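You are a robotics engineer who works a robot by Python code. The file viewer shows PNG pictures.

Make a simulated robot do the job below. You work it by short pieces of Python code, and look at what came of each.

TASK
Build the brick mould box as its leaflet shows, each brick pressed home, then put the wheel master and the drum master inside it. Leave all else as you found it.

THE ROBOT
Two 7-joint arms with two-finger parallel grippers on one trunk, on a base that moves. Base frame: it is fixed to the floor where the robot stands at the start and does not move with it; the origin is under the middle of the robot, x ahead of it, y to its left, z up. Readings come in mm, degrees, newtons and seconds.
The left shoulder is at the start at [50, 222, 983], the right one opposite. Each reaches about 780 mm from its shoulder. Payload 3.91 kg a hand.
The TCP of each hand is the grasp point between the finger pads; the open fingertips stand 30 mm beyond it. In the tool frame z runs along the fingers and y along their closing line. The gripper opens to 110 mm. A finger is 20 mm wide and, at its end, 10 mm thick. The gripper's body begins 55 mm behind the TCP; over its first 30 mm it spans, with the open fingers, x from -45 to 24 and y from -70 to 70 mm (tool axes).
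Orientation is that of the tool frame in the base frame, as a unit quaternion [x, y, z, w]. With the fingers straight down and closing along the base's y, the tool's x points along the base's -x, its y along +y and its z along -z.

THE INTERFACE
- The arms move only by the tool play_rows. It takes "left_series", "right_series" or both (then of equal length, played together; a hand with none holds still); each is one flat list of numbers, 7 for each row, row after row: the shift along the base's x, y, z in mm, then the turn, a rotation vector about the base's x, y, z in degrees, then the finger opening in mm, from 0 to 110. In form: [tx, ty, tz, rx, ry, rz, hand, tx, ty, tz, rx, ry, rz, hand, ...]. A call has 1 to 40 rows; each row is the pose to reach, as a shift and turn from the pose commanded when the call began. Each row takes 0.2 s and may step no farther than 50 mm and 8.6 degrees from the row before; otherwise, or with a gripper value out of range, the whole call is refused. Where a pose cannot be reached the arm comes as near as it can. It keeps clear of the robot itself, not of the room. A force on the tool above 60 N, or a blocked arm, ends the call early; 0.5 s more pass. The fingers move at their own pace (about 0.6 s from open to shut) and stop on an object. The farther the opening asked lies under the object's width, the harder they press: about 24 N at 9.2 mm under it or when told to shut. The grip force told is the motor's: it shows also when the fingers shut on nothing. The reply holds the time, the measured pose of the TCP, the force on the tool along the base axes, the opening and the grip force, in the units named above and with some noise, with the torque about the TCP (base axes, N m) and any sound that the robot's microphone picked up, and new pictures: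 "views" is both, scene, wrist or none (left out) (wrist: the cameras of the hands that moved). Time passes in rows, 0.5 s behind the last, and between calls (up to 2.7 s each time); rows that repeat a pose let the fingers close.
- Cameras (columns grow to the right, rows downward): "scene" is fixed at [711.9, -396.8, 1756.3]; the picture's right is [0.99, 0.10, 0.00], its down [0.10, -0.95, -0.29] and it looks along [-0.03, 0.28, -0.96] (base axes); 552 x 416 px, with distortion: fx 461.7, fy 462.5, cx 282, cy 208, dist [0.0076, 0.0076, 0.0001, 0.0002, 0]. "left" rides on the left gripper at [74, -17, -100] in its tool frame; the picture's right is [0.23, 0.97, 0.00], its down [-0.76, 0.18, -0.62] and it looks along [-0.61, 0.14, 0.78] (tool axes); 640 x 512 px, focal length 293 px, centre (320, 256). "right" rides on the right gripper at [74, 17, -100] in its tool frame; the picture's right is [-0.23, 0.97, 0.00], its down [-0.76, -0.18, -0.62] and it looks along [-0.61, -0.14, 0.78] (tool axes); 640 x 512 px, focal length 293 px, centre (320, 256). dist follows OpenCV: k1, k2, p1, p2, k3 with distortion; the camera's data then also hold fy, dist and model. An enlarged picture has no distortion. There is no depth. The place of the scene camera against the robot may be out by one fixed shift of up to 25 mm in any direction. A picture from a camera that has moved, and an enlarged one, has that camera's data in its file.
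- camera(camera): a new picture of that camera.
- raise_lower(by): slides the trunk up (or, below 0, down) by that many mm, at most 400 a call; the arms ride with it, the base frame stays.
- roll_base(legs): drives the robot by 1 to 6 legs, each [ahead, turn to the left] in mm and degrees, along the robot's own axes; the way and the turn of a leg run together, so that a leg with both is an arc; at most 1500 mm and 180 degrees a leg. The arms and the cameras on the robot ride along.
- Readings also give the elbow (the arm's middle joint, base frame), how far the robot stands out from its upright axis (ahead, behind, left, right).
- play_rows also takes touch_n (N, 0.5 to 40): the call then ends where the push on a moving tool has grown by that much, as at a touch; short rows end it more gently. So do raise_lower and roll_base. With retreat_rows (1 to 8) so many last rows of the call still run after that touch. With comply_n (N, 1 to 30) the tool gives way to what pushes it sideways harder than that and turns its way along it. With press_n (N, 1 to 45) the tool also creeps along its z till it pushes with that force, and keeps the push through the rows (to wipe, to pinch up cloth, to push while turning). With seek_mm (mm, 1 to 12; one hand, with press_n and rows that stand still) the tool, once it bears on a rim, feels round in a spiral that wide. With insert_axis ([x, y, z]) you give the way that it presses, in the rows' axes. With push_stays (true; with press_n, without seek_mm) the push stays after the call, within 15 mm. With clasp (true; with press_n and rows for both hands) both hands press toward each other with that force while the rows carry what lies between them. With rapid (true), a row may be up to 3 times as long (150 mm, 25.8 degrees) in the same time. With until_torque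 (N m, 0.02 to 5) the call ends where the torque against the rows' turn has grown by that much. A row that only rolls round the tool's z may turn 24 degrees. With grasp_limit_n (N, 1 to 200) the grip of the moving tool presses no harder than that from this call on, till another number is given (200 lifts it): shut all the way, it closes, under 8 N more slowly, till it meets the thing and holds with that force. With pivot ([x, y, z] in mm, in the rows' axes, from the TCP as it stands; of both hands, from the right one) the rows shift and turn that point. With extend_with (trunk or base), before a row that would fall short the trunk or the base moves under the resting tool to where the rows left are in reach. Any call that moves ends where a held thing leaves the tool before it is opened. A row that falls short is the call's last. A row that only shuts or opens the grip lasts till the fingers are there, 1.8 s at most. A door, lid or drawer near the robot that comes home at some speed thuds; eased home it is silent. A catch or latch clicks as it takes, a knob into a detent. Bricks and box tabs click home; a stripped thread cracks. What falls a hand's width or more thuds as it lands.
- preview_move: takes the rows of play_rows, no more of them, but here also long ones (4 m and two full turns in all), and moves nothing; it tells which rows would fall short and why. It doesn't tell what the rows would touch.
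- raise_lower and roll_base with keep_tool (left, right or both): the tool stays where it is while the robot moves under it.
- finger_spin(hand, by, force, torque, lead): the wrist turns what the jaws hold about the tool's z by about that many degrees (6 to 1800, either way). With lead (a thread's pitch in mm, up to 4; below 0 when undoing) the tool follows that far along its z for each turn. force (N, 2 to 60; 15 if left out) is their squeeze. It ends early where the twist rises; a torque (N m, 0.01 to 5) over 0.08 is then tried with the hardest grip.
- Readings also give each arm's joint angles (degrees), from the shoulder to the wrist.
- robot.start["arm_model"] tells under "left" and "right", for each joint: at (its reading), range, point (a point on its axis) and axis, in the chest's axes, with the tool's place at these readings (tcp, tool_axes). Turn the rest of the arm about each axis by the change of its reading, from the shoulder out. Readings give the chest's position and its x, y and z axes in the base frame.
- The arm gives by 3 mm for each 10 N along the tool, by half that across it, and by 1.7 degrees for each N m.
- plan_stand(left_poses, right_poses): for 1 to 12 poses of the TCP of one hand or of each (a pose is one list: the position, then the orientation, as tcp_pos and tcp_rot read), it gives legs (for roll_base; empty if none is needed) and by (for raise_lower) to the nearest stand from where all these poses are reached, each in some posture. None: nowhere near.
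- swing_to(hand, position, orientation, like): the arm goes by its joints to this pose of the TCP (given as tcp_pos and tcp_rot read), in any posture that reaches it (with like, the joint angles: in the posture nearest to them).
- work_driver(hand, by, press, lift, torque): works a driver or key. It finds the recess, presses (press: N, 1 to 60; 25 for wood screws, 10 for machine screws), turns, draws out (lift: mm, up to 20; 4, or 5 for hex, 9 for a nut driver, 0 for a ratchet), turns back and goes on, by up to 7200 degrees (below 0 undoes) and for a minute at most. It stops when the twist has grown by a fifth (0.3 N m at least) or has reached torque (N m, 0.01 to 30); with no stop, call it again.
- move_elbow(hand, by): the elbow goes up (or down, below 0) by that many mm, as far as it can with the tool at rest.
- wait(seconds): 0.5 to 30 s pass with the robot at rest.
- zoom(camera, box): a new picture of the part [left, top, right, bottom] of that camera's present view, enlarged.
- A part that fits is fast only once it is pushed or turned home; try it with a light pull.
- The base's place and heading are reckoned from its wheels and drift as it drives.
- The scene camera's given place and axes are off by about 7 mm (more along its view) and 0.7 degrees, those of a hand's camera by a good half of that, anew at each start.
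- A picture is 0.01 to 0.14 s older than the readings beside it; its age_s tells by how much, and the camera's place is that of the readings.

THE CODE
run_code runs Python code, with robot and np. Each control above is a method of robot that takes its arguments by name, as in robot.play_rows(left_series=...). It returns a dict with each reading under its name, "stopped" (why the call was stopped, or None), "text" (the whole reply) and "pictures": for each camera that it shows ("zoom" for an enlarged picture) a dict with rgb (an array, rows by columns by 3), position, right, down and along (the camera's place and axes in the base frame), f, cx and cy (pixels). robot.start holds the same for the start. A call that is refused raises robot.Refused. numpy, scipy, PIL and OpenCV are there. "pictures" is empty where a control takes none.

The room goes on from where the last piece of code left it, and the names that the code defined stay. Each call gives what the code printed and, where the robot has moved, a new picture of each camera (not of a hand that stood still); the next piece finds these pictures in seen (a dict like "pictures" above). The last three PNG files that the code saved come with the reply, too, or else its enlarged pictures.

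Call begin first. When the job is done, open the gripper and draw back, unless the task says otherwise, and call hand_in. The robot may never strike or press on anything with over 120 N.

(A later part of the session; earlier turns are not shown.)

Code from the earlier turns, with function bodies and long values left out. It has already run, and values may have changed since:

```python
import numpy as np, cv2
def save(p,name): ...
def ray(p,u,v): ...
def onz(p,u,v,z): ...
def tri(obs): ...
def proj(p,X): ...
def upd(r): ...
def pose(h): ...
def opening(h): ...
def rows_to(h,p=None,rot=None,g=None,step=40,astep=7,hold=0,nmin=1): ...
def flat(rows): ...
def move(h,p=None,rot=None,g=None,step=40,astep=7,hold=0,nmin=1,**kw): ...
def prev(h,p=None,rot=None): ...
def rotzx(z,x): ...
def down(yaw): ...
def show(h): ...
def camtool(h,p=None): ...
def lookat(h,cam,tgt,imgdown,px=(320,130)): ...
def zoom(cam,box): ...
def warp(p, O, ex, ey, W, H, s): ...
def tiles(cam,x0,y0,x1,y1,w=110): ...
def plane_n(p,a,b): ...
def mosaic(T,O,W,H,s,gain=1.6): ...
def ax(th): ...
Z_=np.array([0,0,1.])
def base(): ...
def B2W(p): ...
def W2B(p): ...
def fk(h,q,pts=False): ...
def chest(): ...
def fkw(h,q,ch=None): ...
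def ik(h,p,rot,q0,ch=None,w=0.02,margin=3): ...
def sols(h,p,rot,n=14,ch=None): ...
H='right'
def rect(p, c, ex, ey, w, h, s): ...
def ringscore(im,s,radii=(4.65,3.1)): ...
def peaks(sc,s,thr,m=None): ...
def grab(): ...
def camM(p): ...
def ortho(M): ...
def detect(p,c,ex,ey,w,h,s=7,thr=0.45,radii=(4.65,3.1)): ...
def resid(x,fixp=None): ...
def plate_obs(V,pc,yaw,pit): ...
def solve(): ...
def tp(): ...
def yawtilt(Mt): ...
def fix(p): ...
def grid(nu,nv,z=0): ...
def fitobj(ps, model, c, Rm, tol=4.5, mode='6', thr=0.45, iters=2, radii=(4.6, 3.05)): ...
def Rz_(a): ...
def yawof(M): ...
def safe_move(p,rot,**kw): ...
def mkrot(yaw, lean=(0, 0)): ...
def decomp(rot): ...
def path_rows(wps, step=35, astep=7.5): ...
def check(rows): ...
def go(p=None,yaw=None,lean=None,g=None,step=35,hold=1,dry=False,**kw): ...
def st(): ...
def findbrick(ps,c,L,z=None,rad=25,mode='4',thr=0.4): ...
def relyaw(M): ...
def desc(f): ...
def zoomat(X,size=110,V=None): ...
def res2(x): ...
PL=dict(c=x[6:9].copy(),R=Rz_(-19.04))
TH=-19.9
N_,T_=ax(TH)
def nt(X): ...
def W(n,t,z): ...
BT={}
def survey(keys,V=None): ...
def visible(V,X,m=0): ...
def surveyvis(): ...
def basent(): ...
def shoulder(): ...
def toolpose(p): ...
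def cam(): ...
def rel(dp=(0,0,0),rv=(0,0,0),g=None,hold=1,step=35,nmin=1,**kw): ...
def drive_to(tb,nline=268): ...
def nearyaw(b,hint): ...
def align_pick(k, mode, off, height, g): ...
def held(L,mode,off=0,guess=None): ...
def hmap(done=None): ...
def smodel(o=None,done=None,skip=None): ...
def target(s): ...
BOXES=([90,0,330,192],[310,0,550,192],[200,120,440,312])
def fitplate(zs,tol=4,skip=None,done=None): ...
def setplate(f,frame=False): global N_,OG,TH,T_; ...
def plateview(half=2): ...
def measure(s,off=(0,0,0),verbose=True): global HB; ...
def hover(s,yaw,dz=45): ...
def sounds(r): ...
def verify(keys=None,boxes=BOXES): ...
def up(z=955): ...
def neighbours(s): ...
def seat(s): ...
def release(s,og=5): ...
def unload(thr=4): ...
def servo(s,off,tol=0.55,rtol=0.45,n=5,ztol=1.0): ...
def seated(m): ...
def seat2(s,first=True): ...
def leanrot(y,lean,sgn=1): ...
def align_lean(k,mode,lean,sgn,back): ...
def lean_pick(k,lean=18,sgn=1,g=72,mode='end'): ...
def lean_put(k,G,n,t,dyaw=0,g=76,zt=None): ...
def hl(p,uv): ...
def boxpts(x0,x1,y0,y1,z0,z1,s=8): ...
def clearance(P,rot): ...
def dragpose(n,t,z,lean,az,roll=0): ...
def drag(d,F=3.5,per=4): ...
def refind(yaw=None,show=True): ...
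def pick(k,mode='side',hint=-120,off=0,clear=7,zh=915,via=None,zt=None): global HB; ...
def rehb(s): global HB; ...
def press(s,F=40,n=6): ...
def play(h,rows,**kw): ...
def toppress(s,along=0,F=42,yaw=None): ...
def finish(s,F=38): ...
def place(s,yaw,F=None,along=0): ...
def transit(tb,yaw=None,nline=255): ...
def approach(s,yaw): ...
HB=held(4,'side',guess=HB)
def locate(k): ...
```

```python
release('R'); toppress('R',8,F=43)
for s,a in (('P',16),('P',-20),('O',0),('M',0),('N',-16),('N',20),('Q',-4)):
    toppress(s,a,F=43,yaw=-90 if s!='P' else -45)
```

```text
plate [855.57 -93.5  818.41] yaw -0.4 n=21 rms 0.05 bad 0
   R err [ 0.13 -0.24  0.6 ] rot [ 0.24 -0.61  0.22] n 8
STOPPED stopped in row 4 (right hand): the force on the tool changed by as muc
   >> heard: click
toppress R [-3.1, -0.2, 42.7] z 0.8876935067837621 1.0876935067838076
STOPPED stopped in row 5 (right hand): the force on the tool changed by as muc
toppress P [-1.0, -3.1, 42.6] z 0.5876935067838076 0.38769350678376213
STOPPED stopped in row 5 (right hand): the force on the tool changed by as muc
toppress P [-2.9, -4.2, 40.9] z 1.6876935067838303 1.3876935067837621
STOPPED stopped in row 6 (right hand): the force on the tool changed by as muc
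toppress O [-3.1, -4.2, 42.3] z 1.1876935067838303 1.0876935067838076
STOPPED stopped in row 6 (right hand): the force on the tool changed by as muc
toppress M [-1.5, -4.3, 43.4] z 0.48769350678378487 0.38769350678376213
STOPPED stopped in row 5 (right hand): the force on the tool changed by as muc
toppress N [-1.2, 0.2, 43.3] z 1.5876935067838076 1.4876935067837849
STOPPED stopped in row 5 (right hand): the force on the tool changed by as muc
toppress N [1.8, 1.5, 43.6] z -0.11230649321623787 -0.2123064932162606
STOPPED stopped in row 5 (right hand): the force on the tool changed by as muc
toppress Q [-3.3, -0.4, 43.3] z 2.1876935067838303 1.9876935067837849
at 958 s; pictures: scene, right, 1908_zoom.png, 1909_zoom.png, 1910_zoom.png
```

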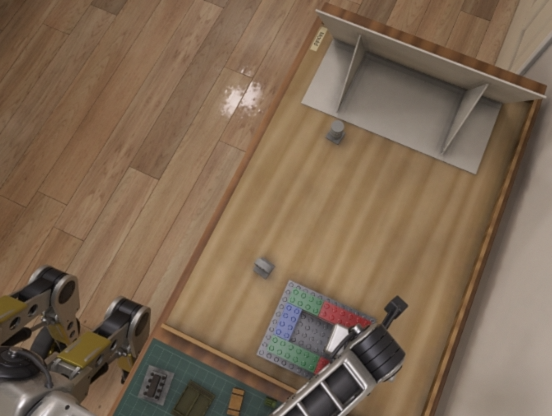

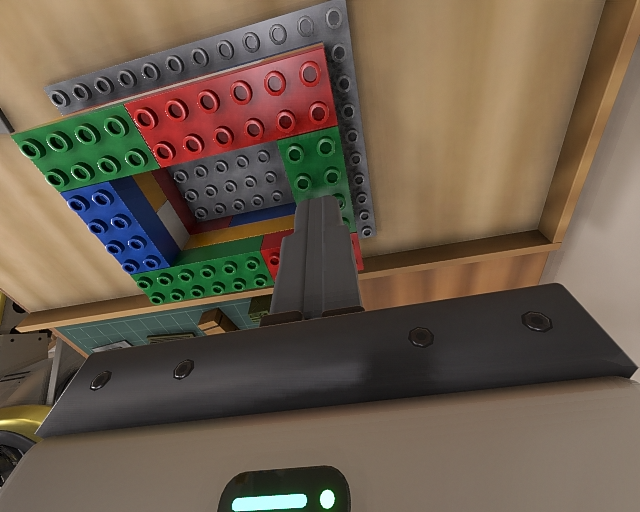

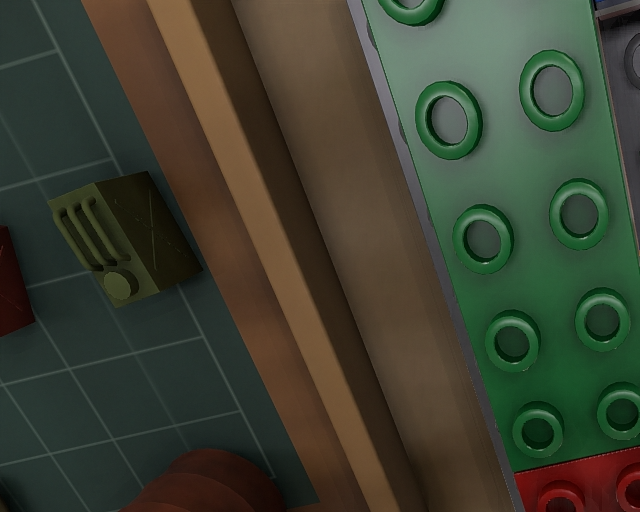

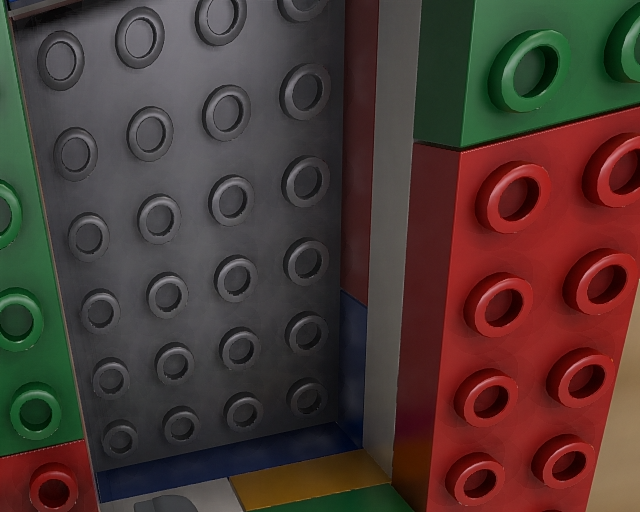

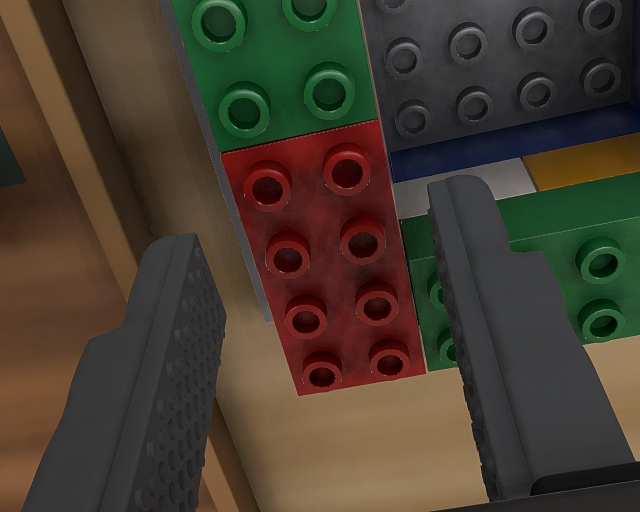

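```python
up(975); go(W(856,-100,975),-90,(0,0),g=110,hold=2); verify(list('MNOPQR'))
go(W(712,-40,950),-90,(0,0),g=110); V1=cam(); Z1=zoomat(W(703,-12,838),size=75,V=V1); save(Z1,'a.png'); st()
go(W(725,0,930),-90,(0,-35)); V2=cam(); Z2=zoomat(W(703,-12,838),size=75,V=V2); save(Z2,'b.png'); st()
```

```text
plate [854.18 -92.94 819.72] yaw -0.3 n=25 rms 0.06 bad 0
   M err [-0.02 -0.11 -0.38] rot [-0.    0.84 -0.22] n 8
   N err [0.05 0.03 0.16] rot [-0.36 -0.01 -0.  ] n 12
   O err [-0.02  0.07 -0.01] rot [-0.07  0.12 -0.05] n 8
   P err [0.02 0.07 0.26] rot [ 0.11  0.09 -0.21] n 12
   Q err [0.08 0.06 0.09] rot [-0.19  0.01 -0.11] n 8
   R err [-0.03  0.11  0.58] rot [ 0.21 -0.08  0.13] n 8
tcp [707.22 -38.77 949.3 ] yaw -90.1 lean [-0.07 -0.09] F [0.8, -0.1, -0.4] open 109.5 ff 0.1 j [  7. 104. -11. 106. -77.  83.  16.] elbow [ 765. -321. 1169.]
tcp [728.28  -0.86 929.9 ] yaw -89.6 lean [  0.03 -34.83] F [0.2, 0.6, 0.4] open 109.5 ff 0.1 j [-56. 131.  20.  66. -52. 100.  -4.] elbow [ 694. -154. 1196.]
at 962 s; pictures: scene, right, a.png, b.png
```

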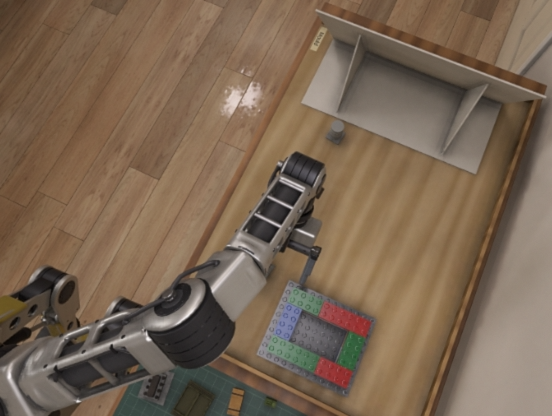

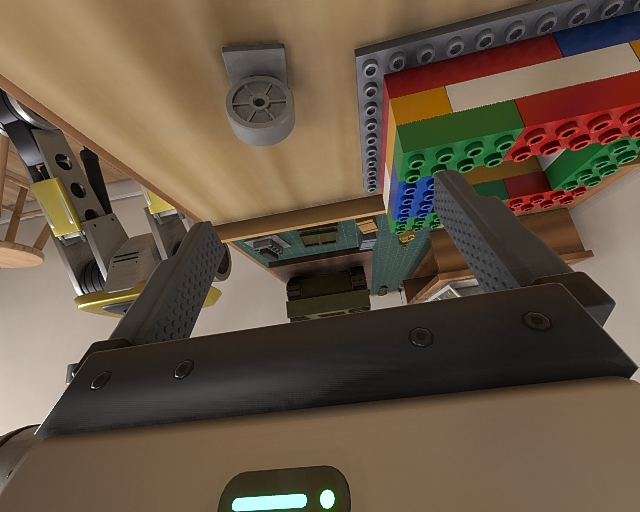

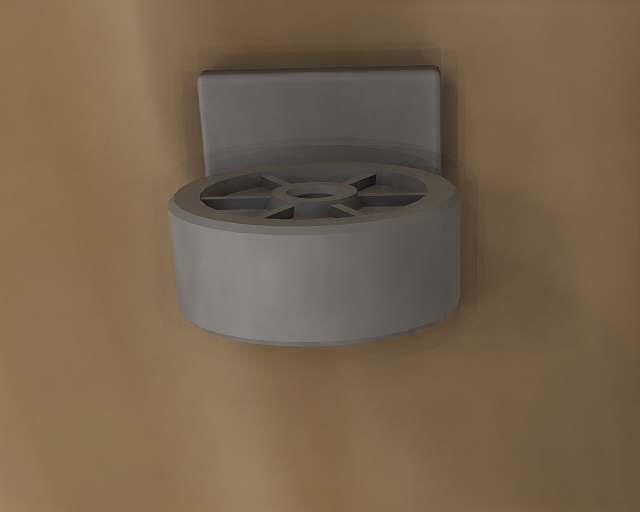

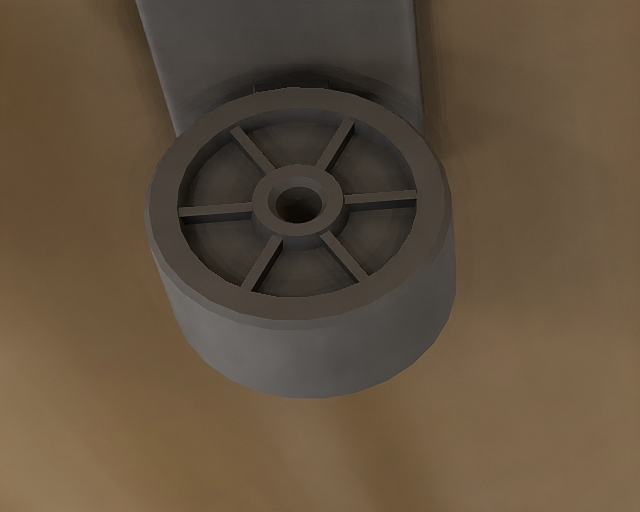

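```python
hub,e=tri([(Z1,315,193),(Z2,298,200)]);print('hub face',nt(hub),e)
a,e1=tri([(Z1,168,203),(Z2,146,215)]);b,e2=tri([(Z1,460,194),(Z2,451,196)]);print('rim',nt(a),nt(b),e1,e2,np.linalg.norm(a-b))
c1=onz(Z1,199,72,812);c2=onz(Z1,440,67,812);print('foot',nt(c1),nt(c2),np.linalg.norm(c1-c2),np.degrees(np.arctan2(*(nt(c2)-nt(c1))[[1,0]])))
zt=hub[2]+np.linalg.norm(a-b)/2; print('top',zt,nt(onz(Z1,315,228,zt)),nt(onz(Z1,320,343,zt)))
```

```text
hub face [703.62  -4.68 836.09] [0.6, 0.6]
rim [684.66  -1.55 835.73] [722.13  -8.99 836.92] [0.4, 0.4] [0.5, 0.5] 38.22693961305206
foot [690.14   9.1  812.  ] [722.94   2.05 812.  ] 33.55283965911004 -12.113305049733981
top 855.2026413721776 [705.05  -4.9  855.2 ] [702.13 -18.03 855.2 ]
at 962 s; pictures: none, as the robot has not moved
```

```python
go(W(712,-30,960),-90,(0,0),g=40)
WC=W(702.2,-11.8,836)
go(np.r_[WC[:2],950],-12,(0,0),g=40); go(np.r_[WC[:2],900]); st()
def mark(p,pts,name):
    im=p['rgb'].copy()
    for uv in proj(p,np.array(pts)): cv2.circle(im,(int(uv[0]),int(uv[1])),2,(255,0,0),-1)
    save(im,name)
def wheelpts(c,yaw):
    e=ax(TH+yaw); a=np.radians(np.arange(0,360,15))
    return np.vstack([c+s*7*e[1]+19*np.outer(np.cos(a),e[0])+19*np.outer(np.sin(a),Z_) for s in(-1,1)])
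z=zoomat(WC,size=90); mark(z,wheelpts(WC,-12),'a.png')
```

```text
tcp [702.95 -12.46 899.1 ] yaw -12.1 lean [ 0.24 -0.1 ] F [0.1, 0.0, -0.4] open 40.2 ff 0.1 j [-21. 105.   8. 102. -79.  75. -61.] elbow [ 764. -286. 1160.]
at 967 s; pictures: scene, right, a.png
```

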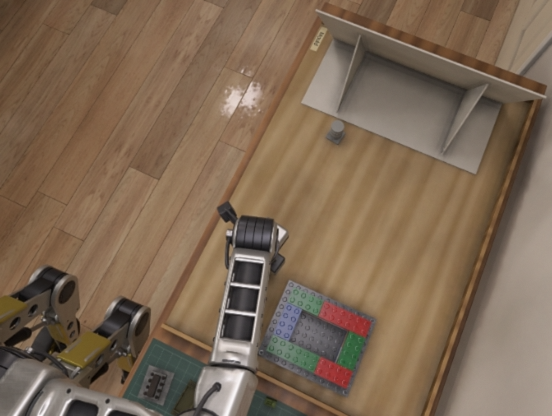

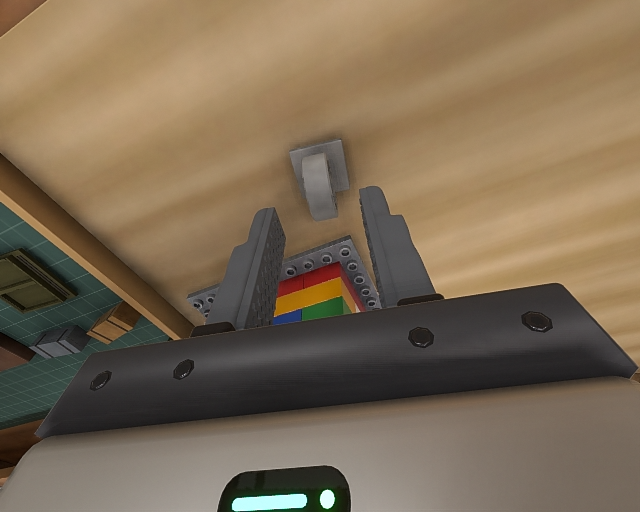

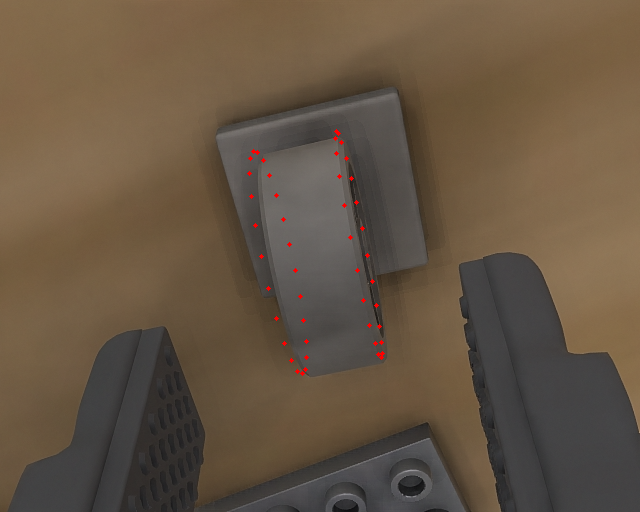

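```python
e=ax(TH-12); WC=WC+1.0*e[1]+1.0*e[0]
P,Mt=toolpose(z); rel(np.r_[(WC-P)[:2],0],g=34)
r=rel([0,0,862-pose(H)[0][2]],nmin=6,touch_n=3); st()
if not r['stopped']:
    rel(g=0,hold=6,grasp_limit_n=15); st(); ZG=pose(H)[0][2]
    rel([0,0,30],nmin=3); up(975); st(); save(zoom(H,[220,100,420,260]),'a.png')
```

```text
tcp [704.27 -11.42 861.3 ] yaw -12.1 lean [ 0.24 -0.1 ] F [0.0, 0.5, -0.3] open 34.5 ff 0.0 j [-29. 105.   9. 102. -80.  68. -61.] elbow [ 761. -275. 1157.]
tcp [704.32 -11.29 861.3 ] yaw -12.1 lean [ 0.24 -0.1 ] F [0.2, 0.9, -0.4] open 13.4 ff 15.5 j [-29. 105.   9. 102. -80.  68. -61.] elbow [ 761. -275. 1157.]
tcp [702.54 -11.66 974.2 ] yaw -12.1 lean [ 0.24 -0.1 ] F [1.5, 0.4, 0.0] open 13.4 ff 15.3 j [-12. 107.  11. 101. -74.  86. -63.] elbow [ 760. -295. 1182.]
at 974 s; pictures: scene, right, a.png
```

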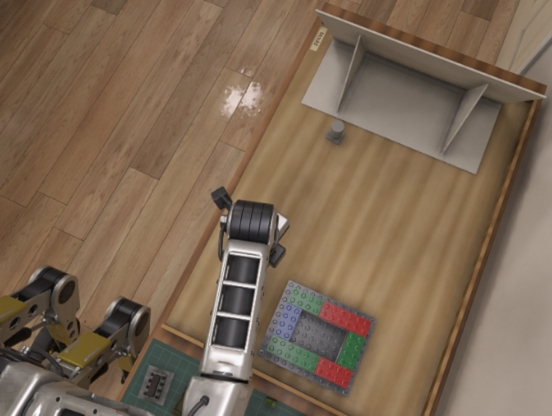

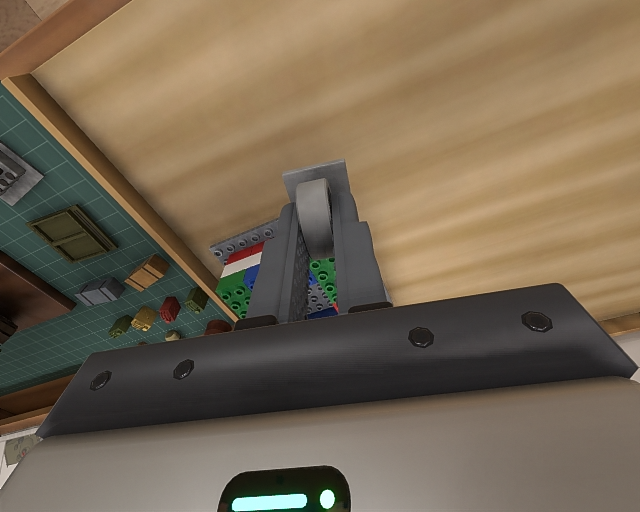

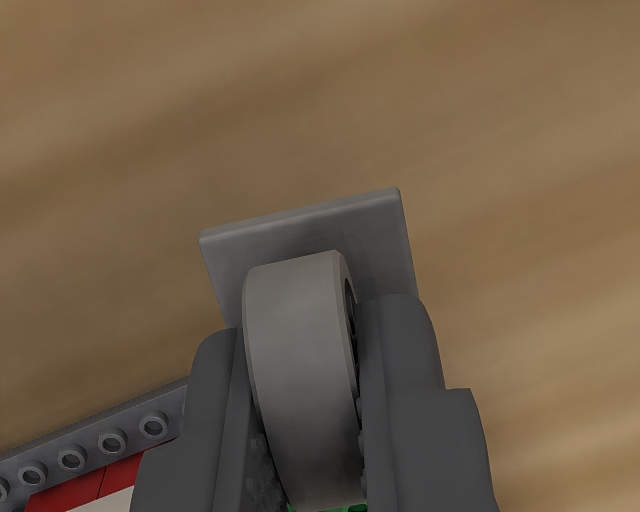

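```python
z=fix(zoom(H,[220,100,420,260])); P,Mt=toolpose(z)
print([Mt.T@(onz(z,*uv,P[2]-(ZG-812))-P) for uv in ((199,238),(399,187))])
def overbox(u,zt,yaw0=0):
    y=yaw0+yawof(PL['R'])-TH
    go(np.r_[(PL['c']+PL['R']@[u,0,0])[:2],pose(H)[0][2]],y,(0,0))
    for zz_ in (zt,None):
        zs=[fix(zoom(H,b)) for b in BOXES]; f=fitplate(zs); setplate(f); P,Mt=toolpose(zs[0])
        L=f['R'].T@(P-f['c']); print('tcp in box frame',L,desc(f))
        if zz_ is None: break
        d=PL['R']@np.r_[u-L[0],-L[1],0]; rel(d); rel([0,0,zz_-P[2]],nmin=3)
    return L
L=overbox(-22,938)
```

```text
[array([ 17.68, -16.68,  49.24]), array([18.54, 16.99, 49.24])]
tcp in box frame [-21.58   0.23 155.65] [856.21 -93.04 818.95] yaw -0.3 n=60 rms 0.11 bad 0
tcp in box frame [-22.7   1.1 118.8] [854.28 -92.24 818.52] yaw -0.3 n=57 rms 0.10 bad 1
at 978 s; pictures: scene, right, 2047_zoom.png, 2048_zoom.png, 2049_zoom.png
```

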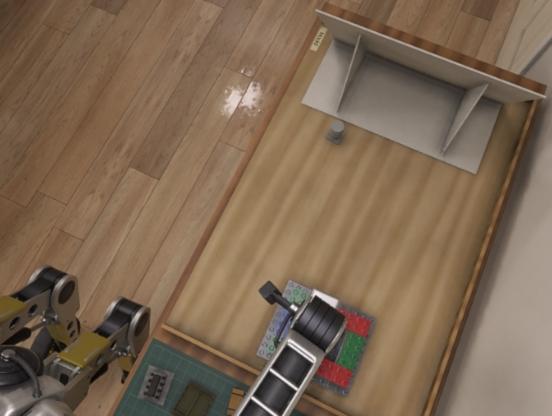

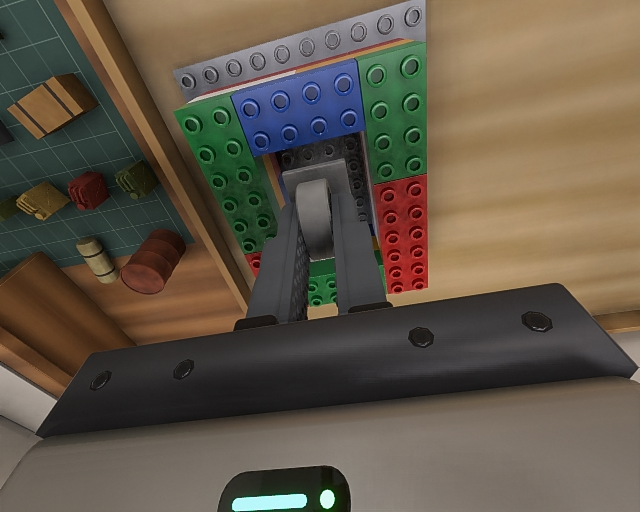

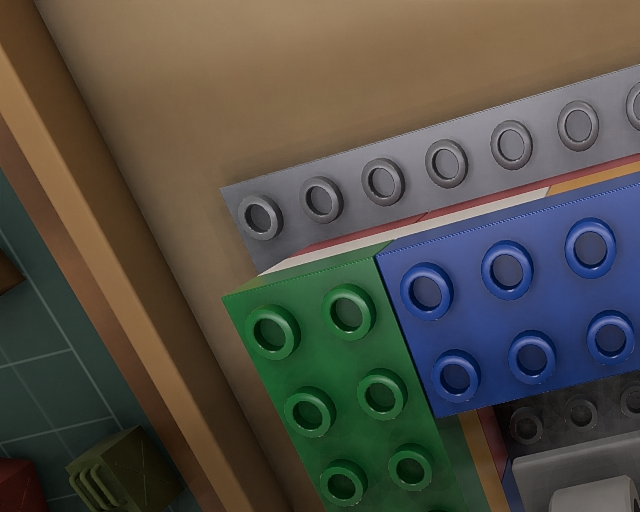

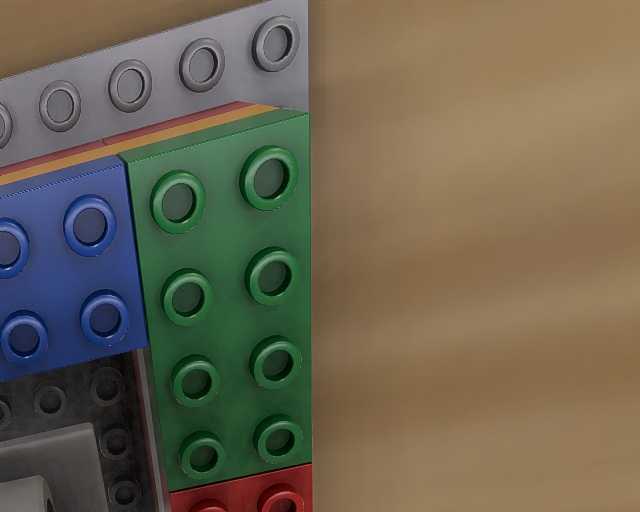

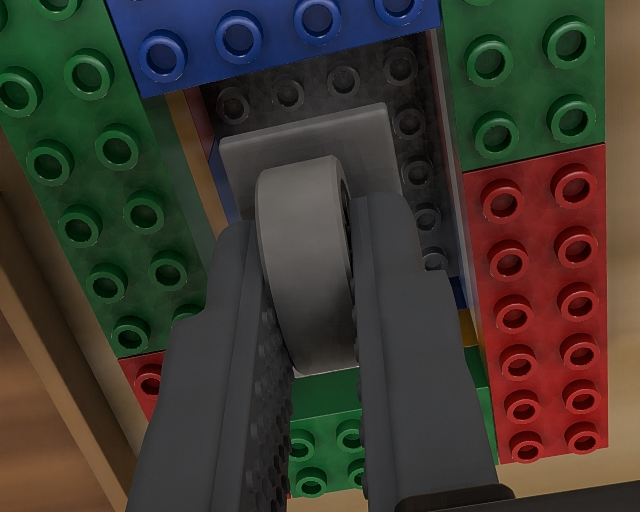

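```python
rel(PL['R']@np.array([1.0,-1.0,0]))
r=rel([0,0,-56],nmin=8,touch_n=2.5)
if not r['stopped']: r=rel([0,0,-16],nmin=12,touch_n=2)
zs=[fix(zoom(H,b)) for b in BOXES]; f=fitplate(zs); P,Mt=toolpose(zs[0]); L=f['R'].T@(P-f['c']); print(L); st()
if abs(L[2]-52)<2.5:
    rel(g=21,hold=4); rel([0,0,50],nmin=8); up(975); rel(g=70,hold=2); st(); save(zoomat(PL['c']+[0,0,25],size=130),'a.png')
```

```text
STOPPED stopped in row 10 (right hand): the force on the tool changed by as mu
[-21.78   0.03  53.14]
tcp [834.91 -94.13 871.9 ] yaw -0.2 lean [-0.38  0.16] F [0.0, -0.4, 0.1] open 13.4 ff 15.4 j [  29.  107.  -53.   92.  -74.   67. -100.] elbow [ 770. -353. 1169.]
tcp [831.58 -96.37 974.  ] yaw -0.2 lean [-0.38  0.16] F [-0.1, 0.3, -0.2] open 70.2 ff 0.1 j [  31.  114.  -41.   92.  -70.   82. -101.] elbow [ 756. -377. 1196.]
at 989 s; pictures: scene, right, a.png
```

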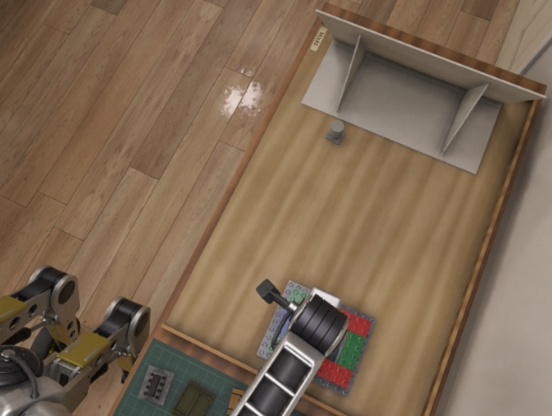

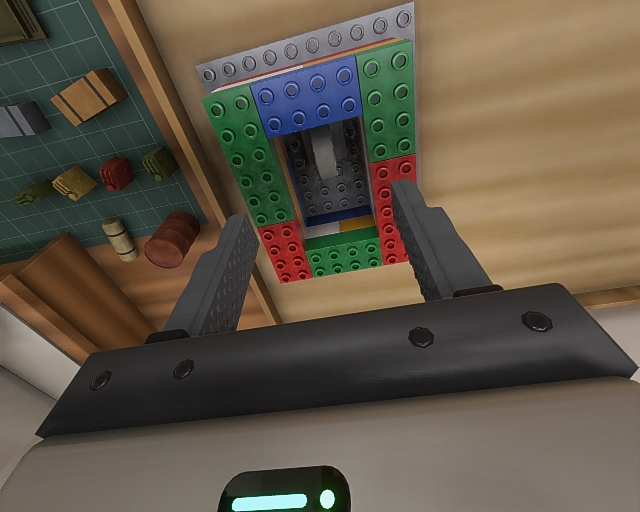

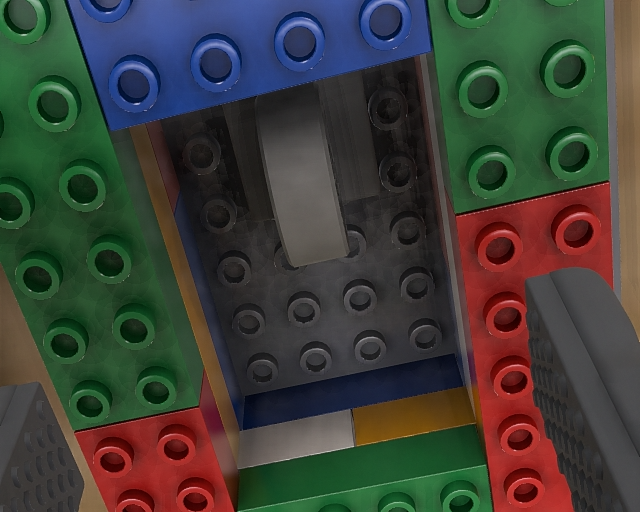

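```python
transit(-170,-90)
DCN=W(712,335,835)
go(W(720,250,965),-120,(0,18),g=70); V1=cam(); Z1=zoomat(DCN,size=95,V=V1); save(Z1,'a.png'); st()
go(W(730,250,930),-100,(0,55)); V2=cam(); Z2=zoomat(DCN,size=95,V=V2); save(Z2,'b.png'); st()
```

```text
base (array([ 255.92, -167.16]), np.float64(90.51819255131403)) None shoulder [ 476.7  -111.61 1097.77]
tcp [786.1   53.15 975.5 ] yaw -91.4 lean [-0.17 -0.44] F [0.7, 1.0, 0.4] open 70.2 ff 0.0 j [ 29. 136. -53. 113. -57.  65. -14.] elbow [ 701. -199. 1279.]
tcp [719.26 247.07 962.7 ] yaw -120.3 lean [ 0.09 18.03] F [-0.5, -0.3, -0.1] open 70.2 ff 0.0 j [ -6. 125. -14. 105. -61.  46.  37.] elbow [ 725.  -74. 1261.]
tcp [730.97 249.51 932.5 ] yaw -100.1 lean [ 0.02 54.99] F [-0.2, 0.1, 0.0] open 70.2 ff 0.1 j [  39.  111.  -64.  119. -136.   12.   66.] elbow [ 762. -158. 1172.]
at 997 s; pictures: scene, right, left, a.png, b.png
```

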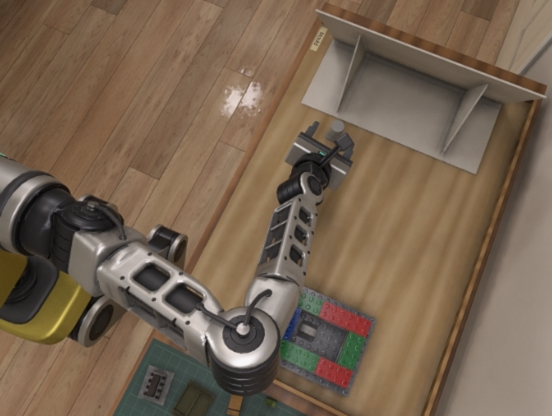

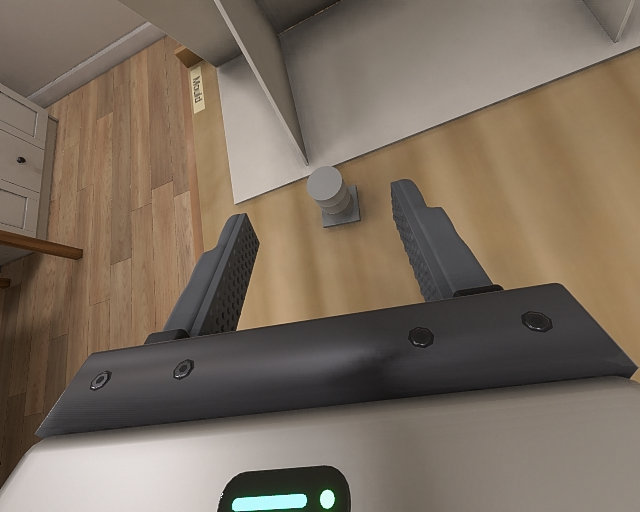

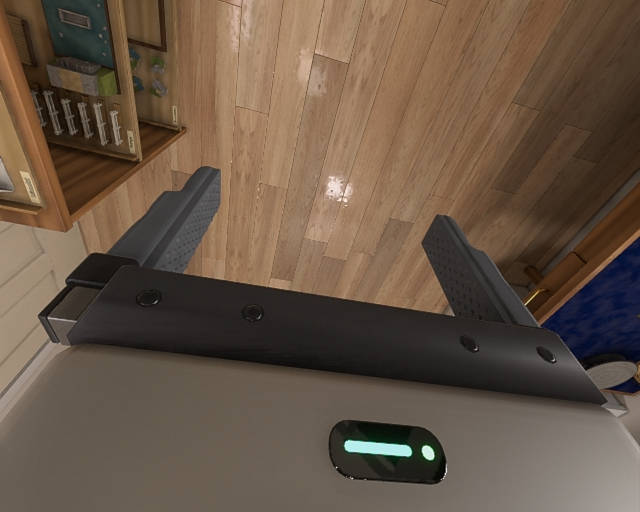

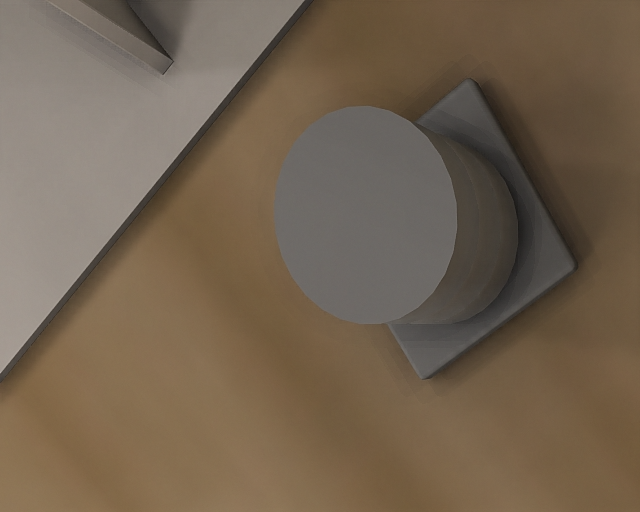

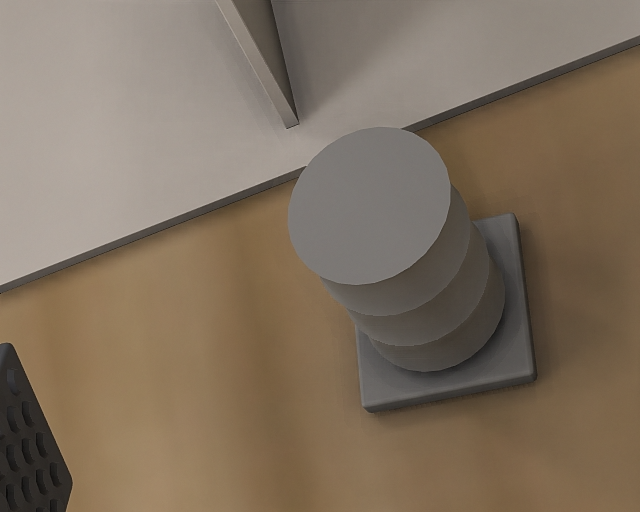

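```python
top,e=tri([(Z1,366,215),(Z2,369,206)]);print('top',nt(top),e)
print('radius',[round(float(np.linalg.norm(onz(Z2,*uv,top[2])-top)),1) for uv in((288,215),(451,190),(380,127),(358,285))])
cs=[onz(Z2,*uv,812) for uv in((364,409),(537,376),(516,212))];print([nt(c) for c in cs],nt((cs[0]+cs[2])/2),np.degrees(np.arctan2(*(nt(cs[1])-nt(cs[0]))[[1,0]])))
gf,e=tri([(Z1,168,68),(Z2,293,126)]);print('gusset foot',nt(gf),e)
sh=np.array([695,390])-nt(gf)[:2]; print('shift to my model',sh)
for y in (-102,-12,-192):
    for z_ in (868,900,915): print(y,z_,clearance(W(nt(top)[0]+sh[0],nt(top)[1]+sh[1],z_),mkrot(y)))
```

```text
top [726.33 328.35 855.22] [0.4, 0.4]
radius [13.8, 14.2, 14.3, 13.8]
[array([707.7 , 313.83, 812.  ]), array([741.15, 308.32, 812.  ]), array([746.36, 342.07, 812.  ])] [727.03 327.95 812.  ] -9.34563897027543
gusset foot [707.26 380.42 811.41] [0.5, 0.5]
shift to my model [-12.26   9.58]
-102 868 {'body': {'panel': 111, 'gusset': 63, 'nmax': 788, 'zmin': 923}, 'back': {'panel': 78, 'gusset': 60, 'nmax': 787, 'zmin': 953}, 'cam': {'panel': 36, 'gusset': 33, 'nmax': 774, 'zmin': 953}, 'wrist': {'panel': 43, 'gusset': 72, 'nmax': 770, 'zmin': 998}}
-102 900 {'body': {'panel': 97, 'gusset': 75, 'nmax': 788, 'zmin': 955}, 'back': {'panel': 64, 'gusset': 72, 'nmax': 787, 'zmin': 985}, 'cam': {'panel': 22, 'gusset': 40, 'nmax': 774, 'zmin': 985}, 'wrist': {'panel': 43, 'gusset': 84, 'nmax': 770, 'zmin': 1030}}
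-102 915 {'body': {'panel': 90, 'gusset': 81, 'nmax': 788, 'zmin': 970}, 'back': {'panel': 57, 'gusset': 78, 'nmax': 787, 'zmin': 1000}, 'cam': {'panel': 15, 'gusset': 44, 'nmax': 774, 'zmin': 1000}, 'wrist': {'panel': 43, 'gusset': 90, 'nmax': 770, 'zmin': 1045}}
-12 868 {'body': {'panel': 80, 'gusset': 24, 'nmax': 773, 'zmin': 923}, 'back': {'panel': 60, 'gusset': 36, 'nmax': 775, 'zmin': 953}, 'cam': {'panel': 70, 'gusset': 60, 'nmax': 688, 'zmin': 953}, 'wrist': {'panel': 43, 'gusset': 72, 'nmax': 770, 'zmin': 998}}
-12 900 {'body': {'panel': 65, 'gusset': 37, 'nmax': 773, 'zmin': 955}, 'back': {'panel': 46, 'gusset': 48, 'nmax': 775, 'zmin': 985}, 'cam': {'panel': 55, 'gusset': 72, 'nmax': 688, 'zmin': 985}, 'wrist': {'panel': 43, 'gusset': 84, 'nmax': 770, 'zmin': 1030}}
-12 915 {'body': {'panel': 59, 'gusset': 42, 'nmax': 773, 'zmin': 970}, 'back': {'panel': 39, 'gusset': 54, 'nmax': 775, 'zmin': 1000}, 'cam': {'panel': 49, 'gusset': 78, 'nmax': 688, 'zmin': 1000}, 'wrist': {'panel': 43, 'gusset': 90, 'nmax': 770, 'zmin': 1045}}
-192 868 {'body': {'panel': 76, 'gusset': 21, 'nmax': 752, 'zmin': 923}, 'back': {'panel': 58, 'gusset': 36, 'nmax': 767, 'zmin': 953}, 'cam': {'panel': 124, 'gusset': 116, 'nmax': 811, 'zmin': 953}, 'wrist': {'panel': 43, 'gusset': 72, 'nmax': 770, 'zmin': 998}}
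-192 900 {'body': {'panel': 61, 'gusset': 33, 'nmax': 752, 'zmin': 955}, 'back': {'panel': 44, 'gusset': 48, 'nmax': 767, 'zmin': 985}, 'cam': {'panel': 110, 'gusset': 127, 'nmax': 811, 'zmin': 985}, 'wrist': {'panel': 43, 'gusset': 84, 'nmax': 770, 'zmin': 1030}}
-192 915 {'body': {'panel': 55, 'gusset': 39, 'nmax': 752, 'zmin': 970}, 'back': {'panel': 38, 'gusset': 54, 'nmax': 767, 'zmin': 1000}, 'cam': {'panel': 105, 'gusset': 133, 'nmax': 811, 'zmin': 1000}, 'wrist': {'panel': 43, 'gusset': 90, 'nmax': 770, 'zmin': 1045}}
at 997 s; pictures: none, as the robot has not moved
```

```python
go(W(730,235,950),-100,(0,0),g=42); go(W(727,240,945),-9.3,(0,0)); go(W(727,250,903)); st()
go(W(726.7,328.2,903),step=10,touch_n=3); st()
z=zoomat(top-[0,0,15],size=90); a=np.radians(np.arange(0,360,15))
mark(z,top+14*np.c_[np.cos(a),np.sin(a),0*a],'a.png')
```

```text
tcp [727.21 250.64 902.5 ] yaw -9.2 lean [ 0.24 -0.09] F [0.2, -0.1, -0.5] open 41.8 ff 0.0 j [-35. 116.  13.  90. -67.  67. -74.] elbow [ 741.  -17. 1199.]
tcp [728.06 327.4  902.8 ] yaw -9.2 lean [ 0.13 -0.1 ] F [-0.3, -0.2, 0.3] open 41.8 ff 0.0 j [-55. 129.  25.  68. -54.  67. -83.] elbow [ 702.   56. 1193.]
at 1007 s; pictures: scene, right, a.png
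```

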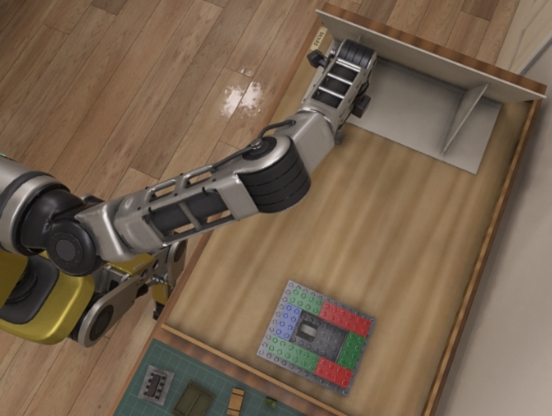

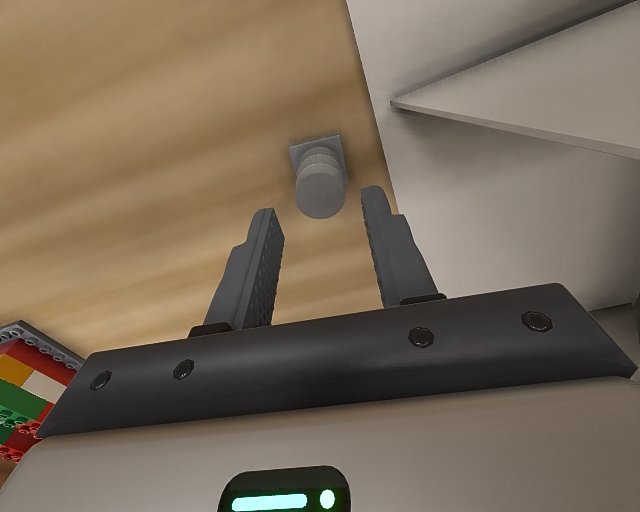

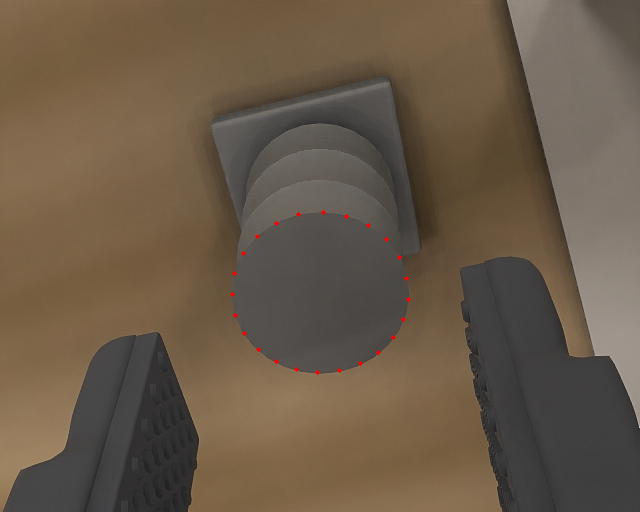

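```python
P,Mt=toolpose(z); rel(np.r_[(top-P)[:2],0])
r=rel([0,0,top[2]+17.5-P[2]],nmin=6,touch_n=3); st()
if not r['stopped']:
    rel(g=0,hold=6,grasp_limit_n=15); st(); ZG=pose(H)[0][2]
    rel([0,0,22],nmin=3); rel(-T_*100,step=20); up(985); st()
    z=fix(zoom(H,[220,80,420,240])); save(z,'a.png')
```

```text
tcp [726.81 327.89 872.7 ] yaw -9.1 lean [0. 0.] F [0.3, -0.4, -0.1] open 41.8 ff 0.0 j [-60. 129.  25.  68. -54.  63. -83.] elbow [ 699.   70. 1181.]
tcp [726.75 327.76 872.4 ] yaw -9.1 lean [0.11 0.01] F [0.7, 0.0, -0.6] open 26.8 ff 13.5 j [-60. 129.  25.  68. -54.  63. -83.] elbow [ 699.   70. 1181.]
tcp [724.97 226.55 984.7 ] yaw -9.1 lean [0.11 0.01] F [-0.5, 0.3, 0.4] open 26.8 ff 13.6 j [-15. 115.   8.  94. -66.  80. -73.] elbow [ 741.  -58. 1218.]
at 1015 s; pictures: scene, right, a.png
```

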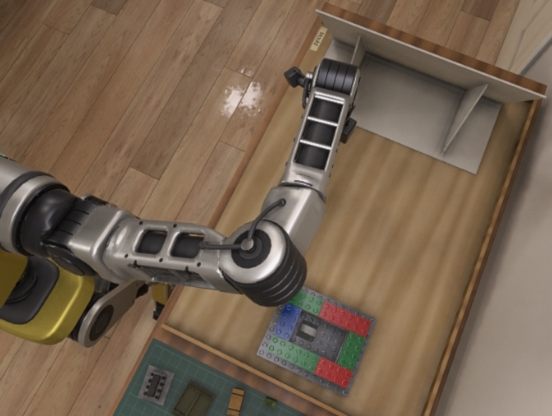

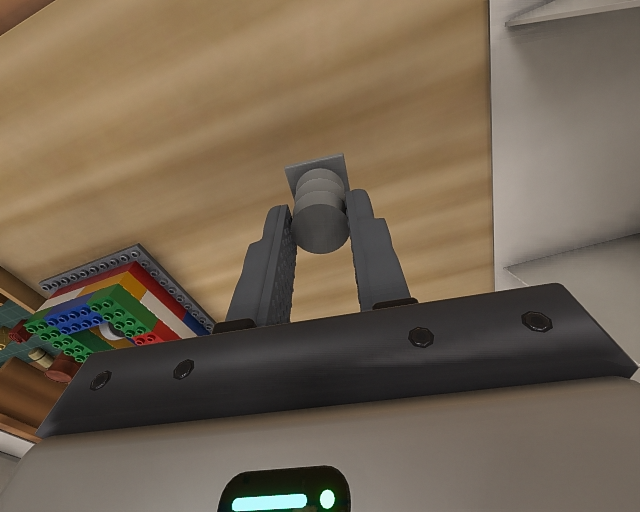

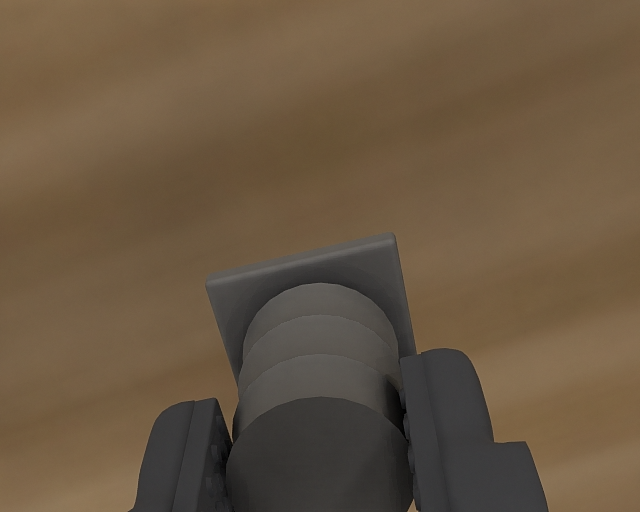

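```python
P,Mt=toolpose(z); print([Mt.T@(onz(z,*uv,P[2]-(ZG-812))-P) for uv in ((206,282),(395,234))])
ZT_=990; transit(-280,-10); refind(0)
L=overbox(24,950); st()
z=fix(zoom(H,[220,80,420,240])); save(z,'b.png')
```

```text
[array([ 16.66, -16.89,  60.38]), array([17.4 , 16.85, 60.37])]
base (array([ 253.61, -277.35]), np.float64(89.41819255131406)) None shoulder [ 476.72 -231.22 1098.71]
tcp [ 783.43 -126.66  986.2 ] yaw -11.0 lean [-0.11 -0.01] F [-0.8, -0.1, 0.7] open 26.8 ff 13.9 j [ 50. 139. -63. 119. -64.  75. -96.] elbow [ 682. -391. 1245.]
refind best [52.1  1.5 -1.5  0. ] next [ 40.7 -13.5  -1.5   0. ]
[856.12 -93.34 818.3 ] yaw -0.3 n=54 rms 0.12 bad 0
tcp in box frame [ 23.94   2.18 175.75] [856.01 -92.18 818.99] yaw -0.3 n=52 rms 0.11 bad 0
tcp in box frame [ 23.26   1.22 131.39] [856.36 -94.25 819.44] yaw -0.3 n=44 rms 0.10 bad 2
tcp [878.77 -93.21 950.3 ] yaw -0.2 lean [0. 0.] F [0.5, -0.2, 0.3] open 26.8 ff 13.3 j [  46.  123.  -65.   94.  -68.   75. -117.] elbow [ 736. -336. 1208.]
at 1024 s; pictures: scene, right, left, a.png, b.png
```

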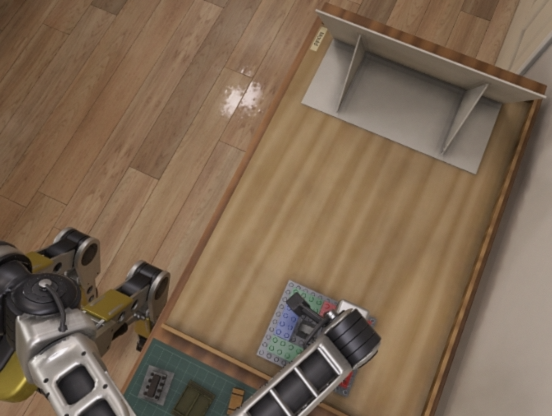

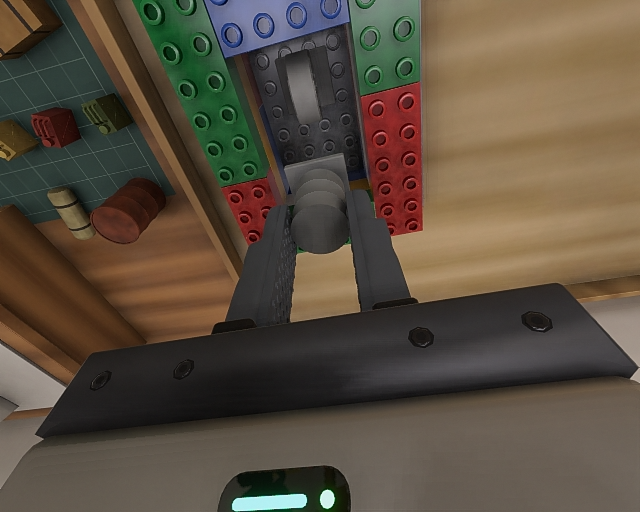

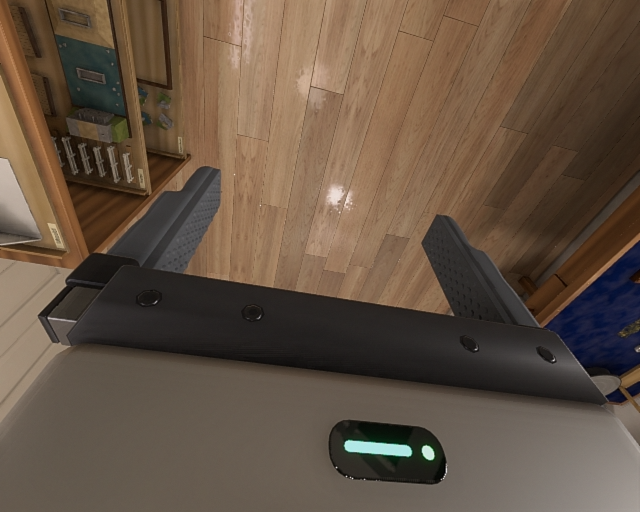

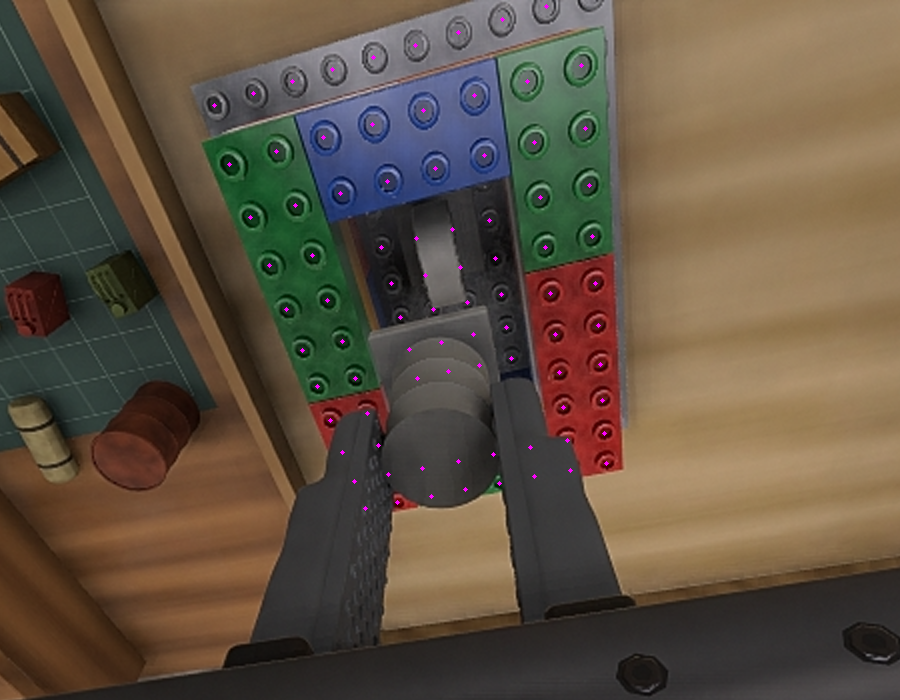

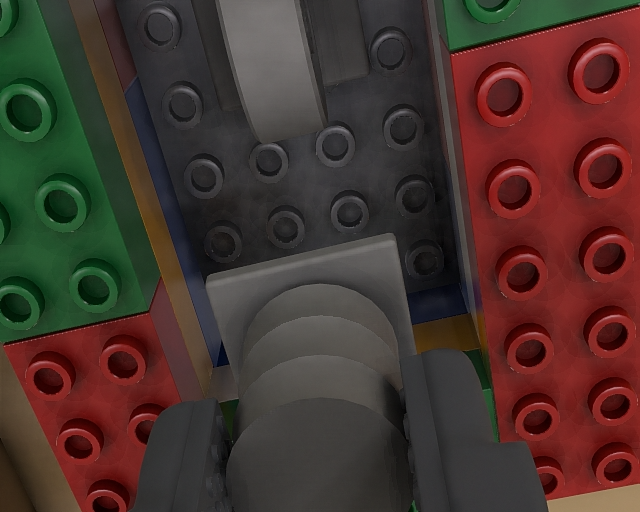

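```python
def tcpbox():
    zs=[fix(zoom(H,b)) for b in BOXES]; f=fitplate(zs); P,Mt=toolpose(zs[0]); L=f['R'].T@(P-f['c']); print('tcp in box',L); return L
rel(PL['R']@np.array([0.5,-1.2,0]))
r=rel([0,0,-42],nmin=7,touch_n=2.5); L=tcpbox(); assert not r['stopped']
rel(PL['R']@np.array([24-L[0],-L[1],0])*0.8,hold=2)
r=rel([0,0,-(L[2]-70)],nmin=5,touch_n=2.5); assert not r['stopped']
r=rel([0,0,-12],nmin=10,touch_n=2); L=tcpbox(); st()
if abs(L[2]-63.3)<2.5:
    rel(g=34,hold=4); rel([0,0,35],nmin=7,touch_n=3); up(985); rel(g=110,hold=3,grasp_limit_n=200); st(); save(zoomat(PL['c']+[0,0,25],size=130),'a.png')
```

```text
tcp in box [24.82 -2.18 89.14]
STOPPED stopped in row 8 (right hand): the force on the tool changed by as muc
tcp in box [24.71  0.14 63.83]
tcp [880.62 -93.57 882.4 ] yaw -0.2 lean [0. 0.] F [-0.2, -0.7, -0.1] open 26.8 ff 13.1 j [  46.  119.  -75.   94.  -70.   64. -116.] elbow [ 748. -320. 1189.]
tcp [880.59 -92.94 985.3 ] yaw -0.2 lean [0. 0.] F [-0.3, 0.2, 0.8] open 109.9 ff 0.0 j [  44.  125.  -60.   93.  -66.   80. -118.] elbow [ 728. -335. 1216.]
at 1036 s; pictures: scene, right, a.png
```

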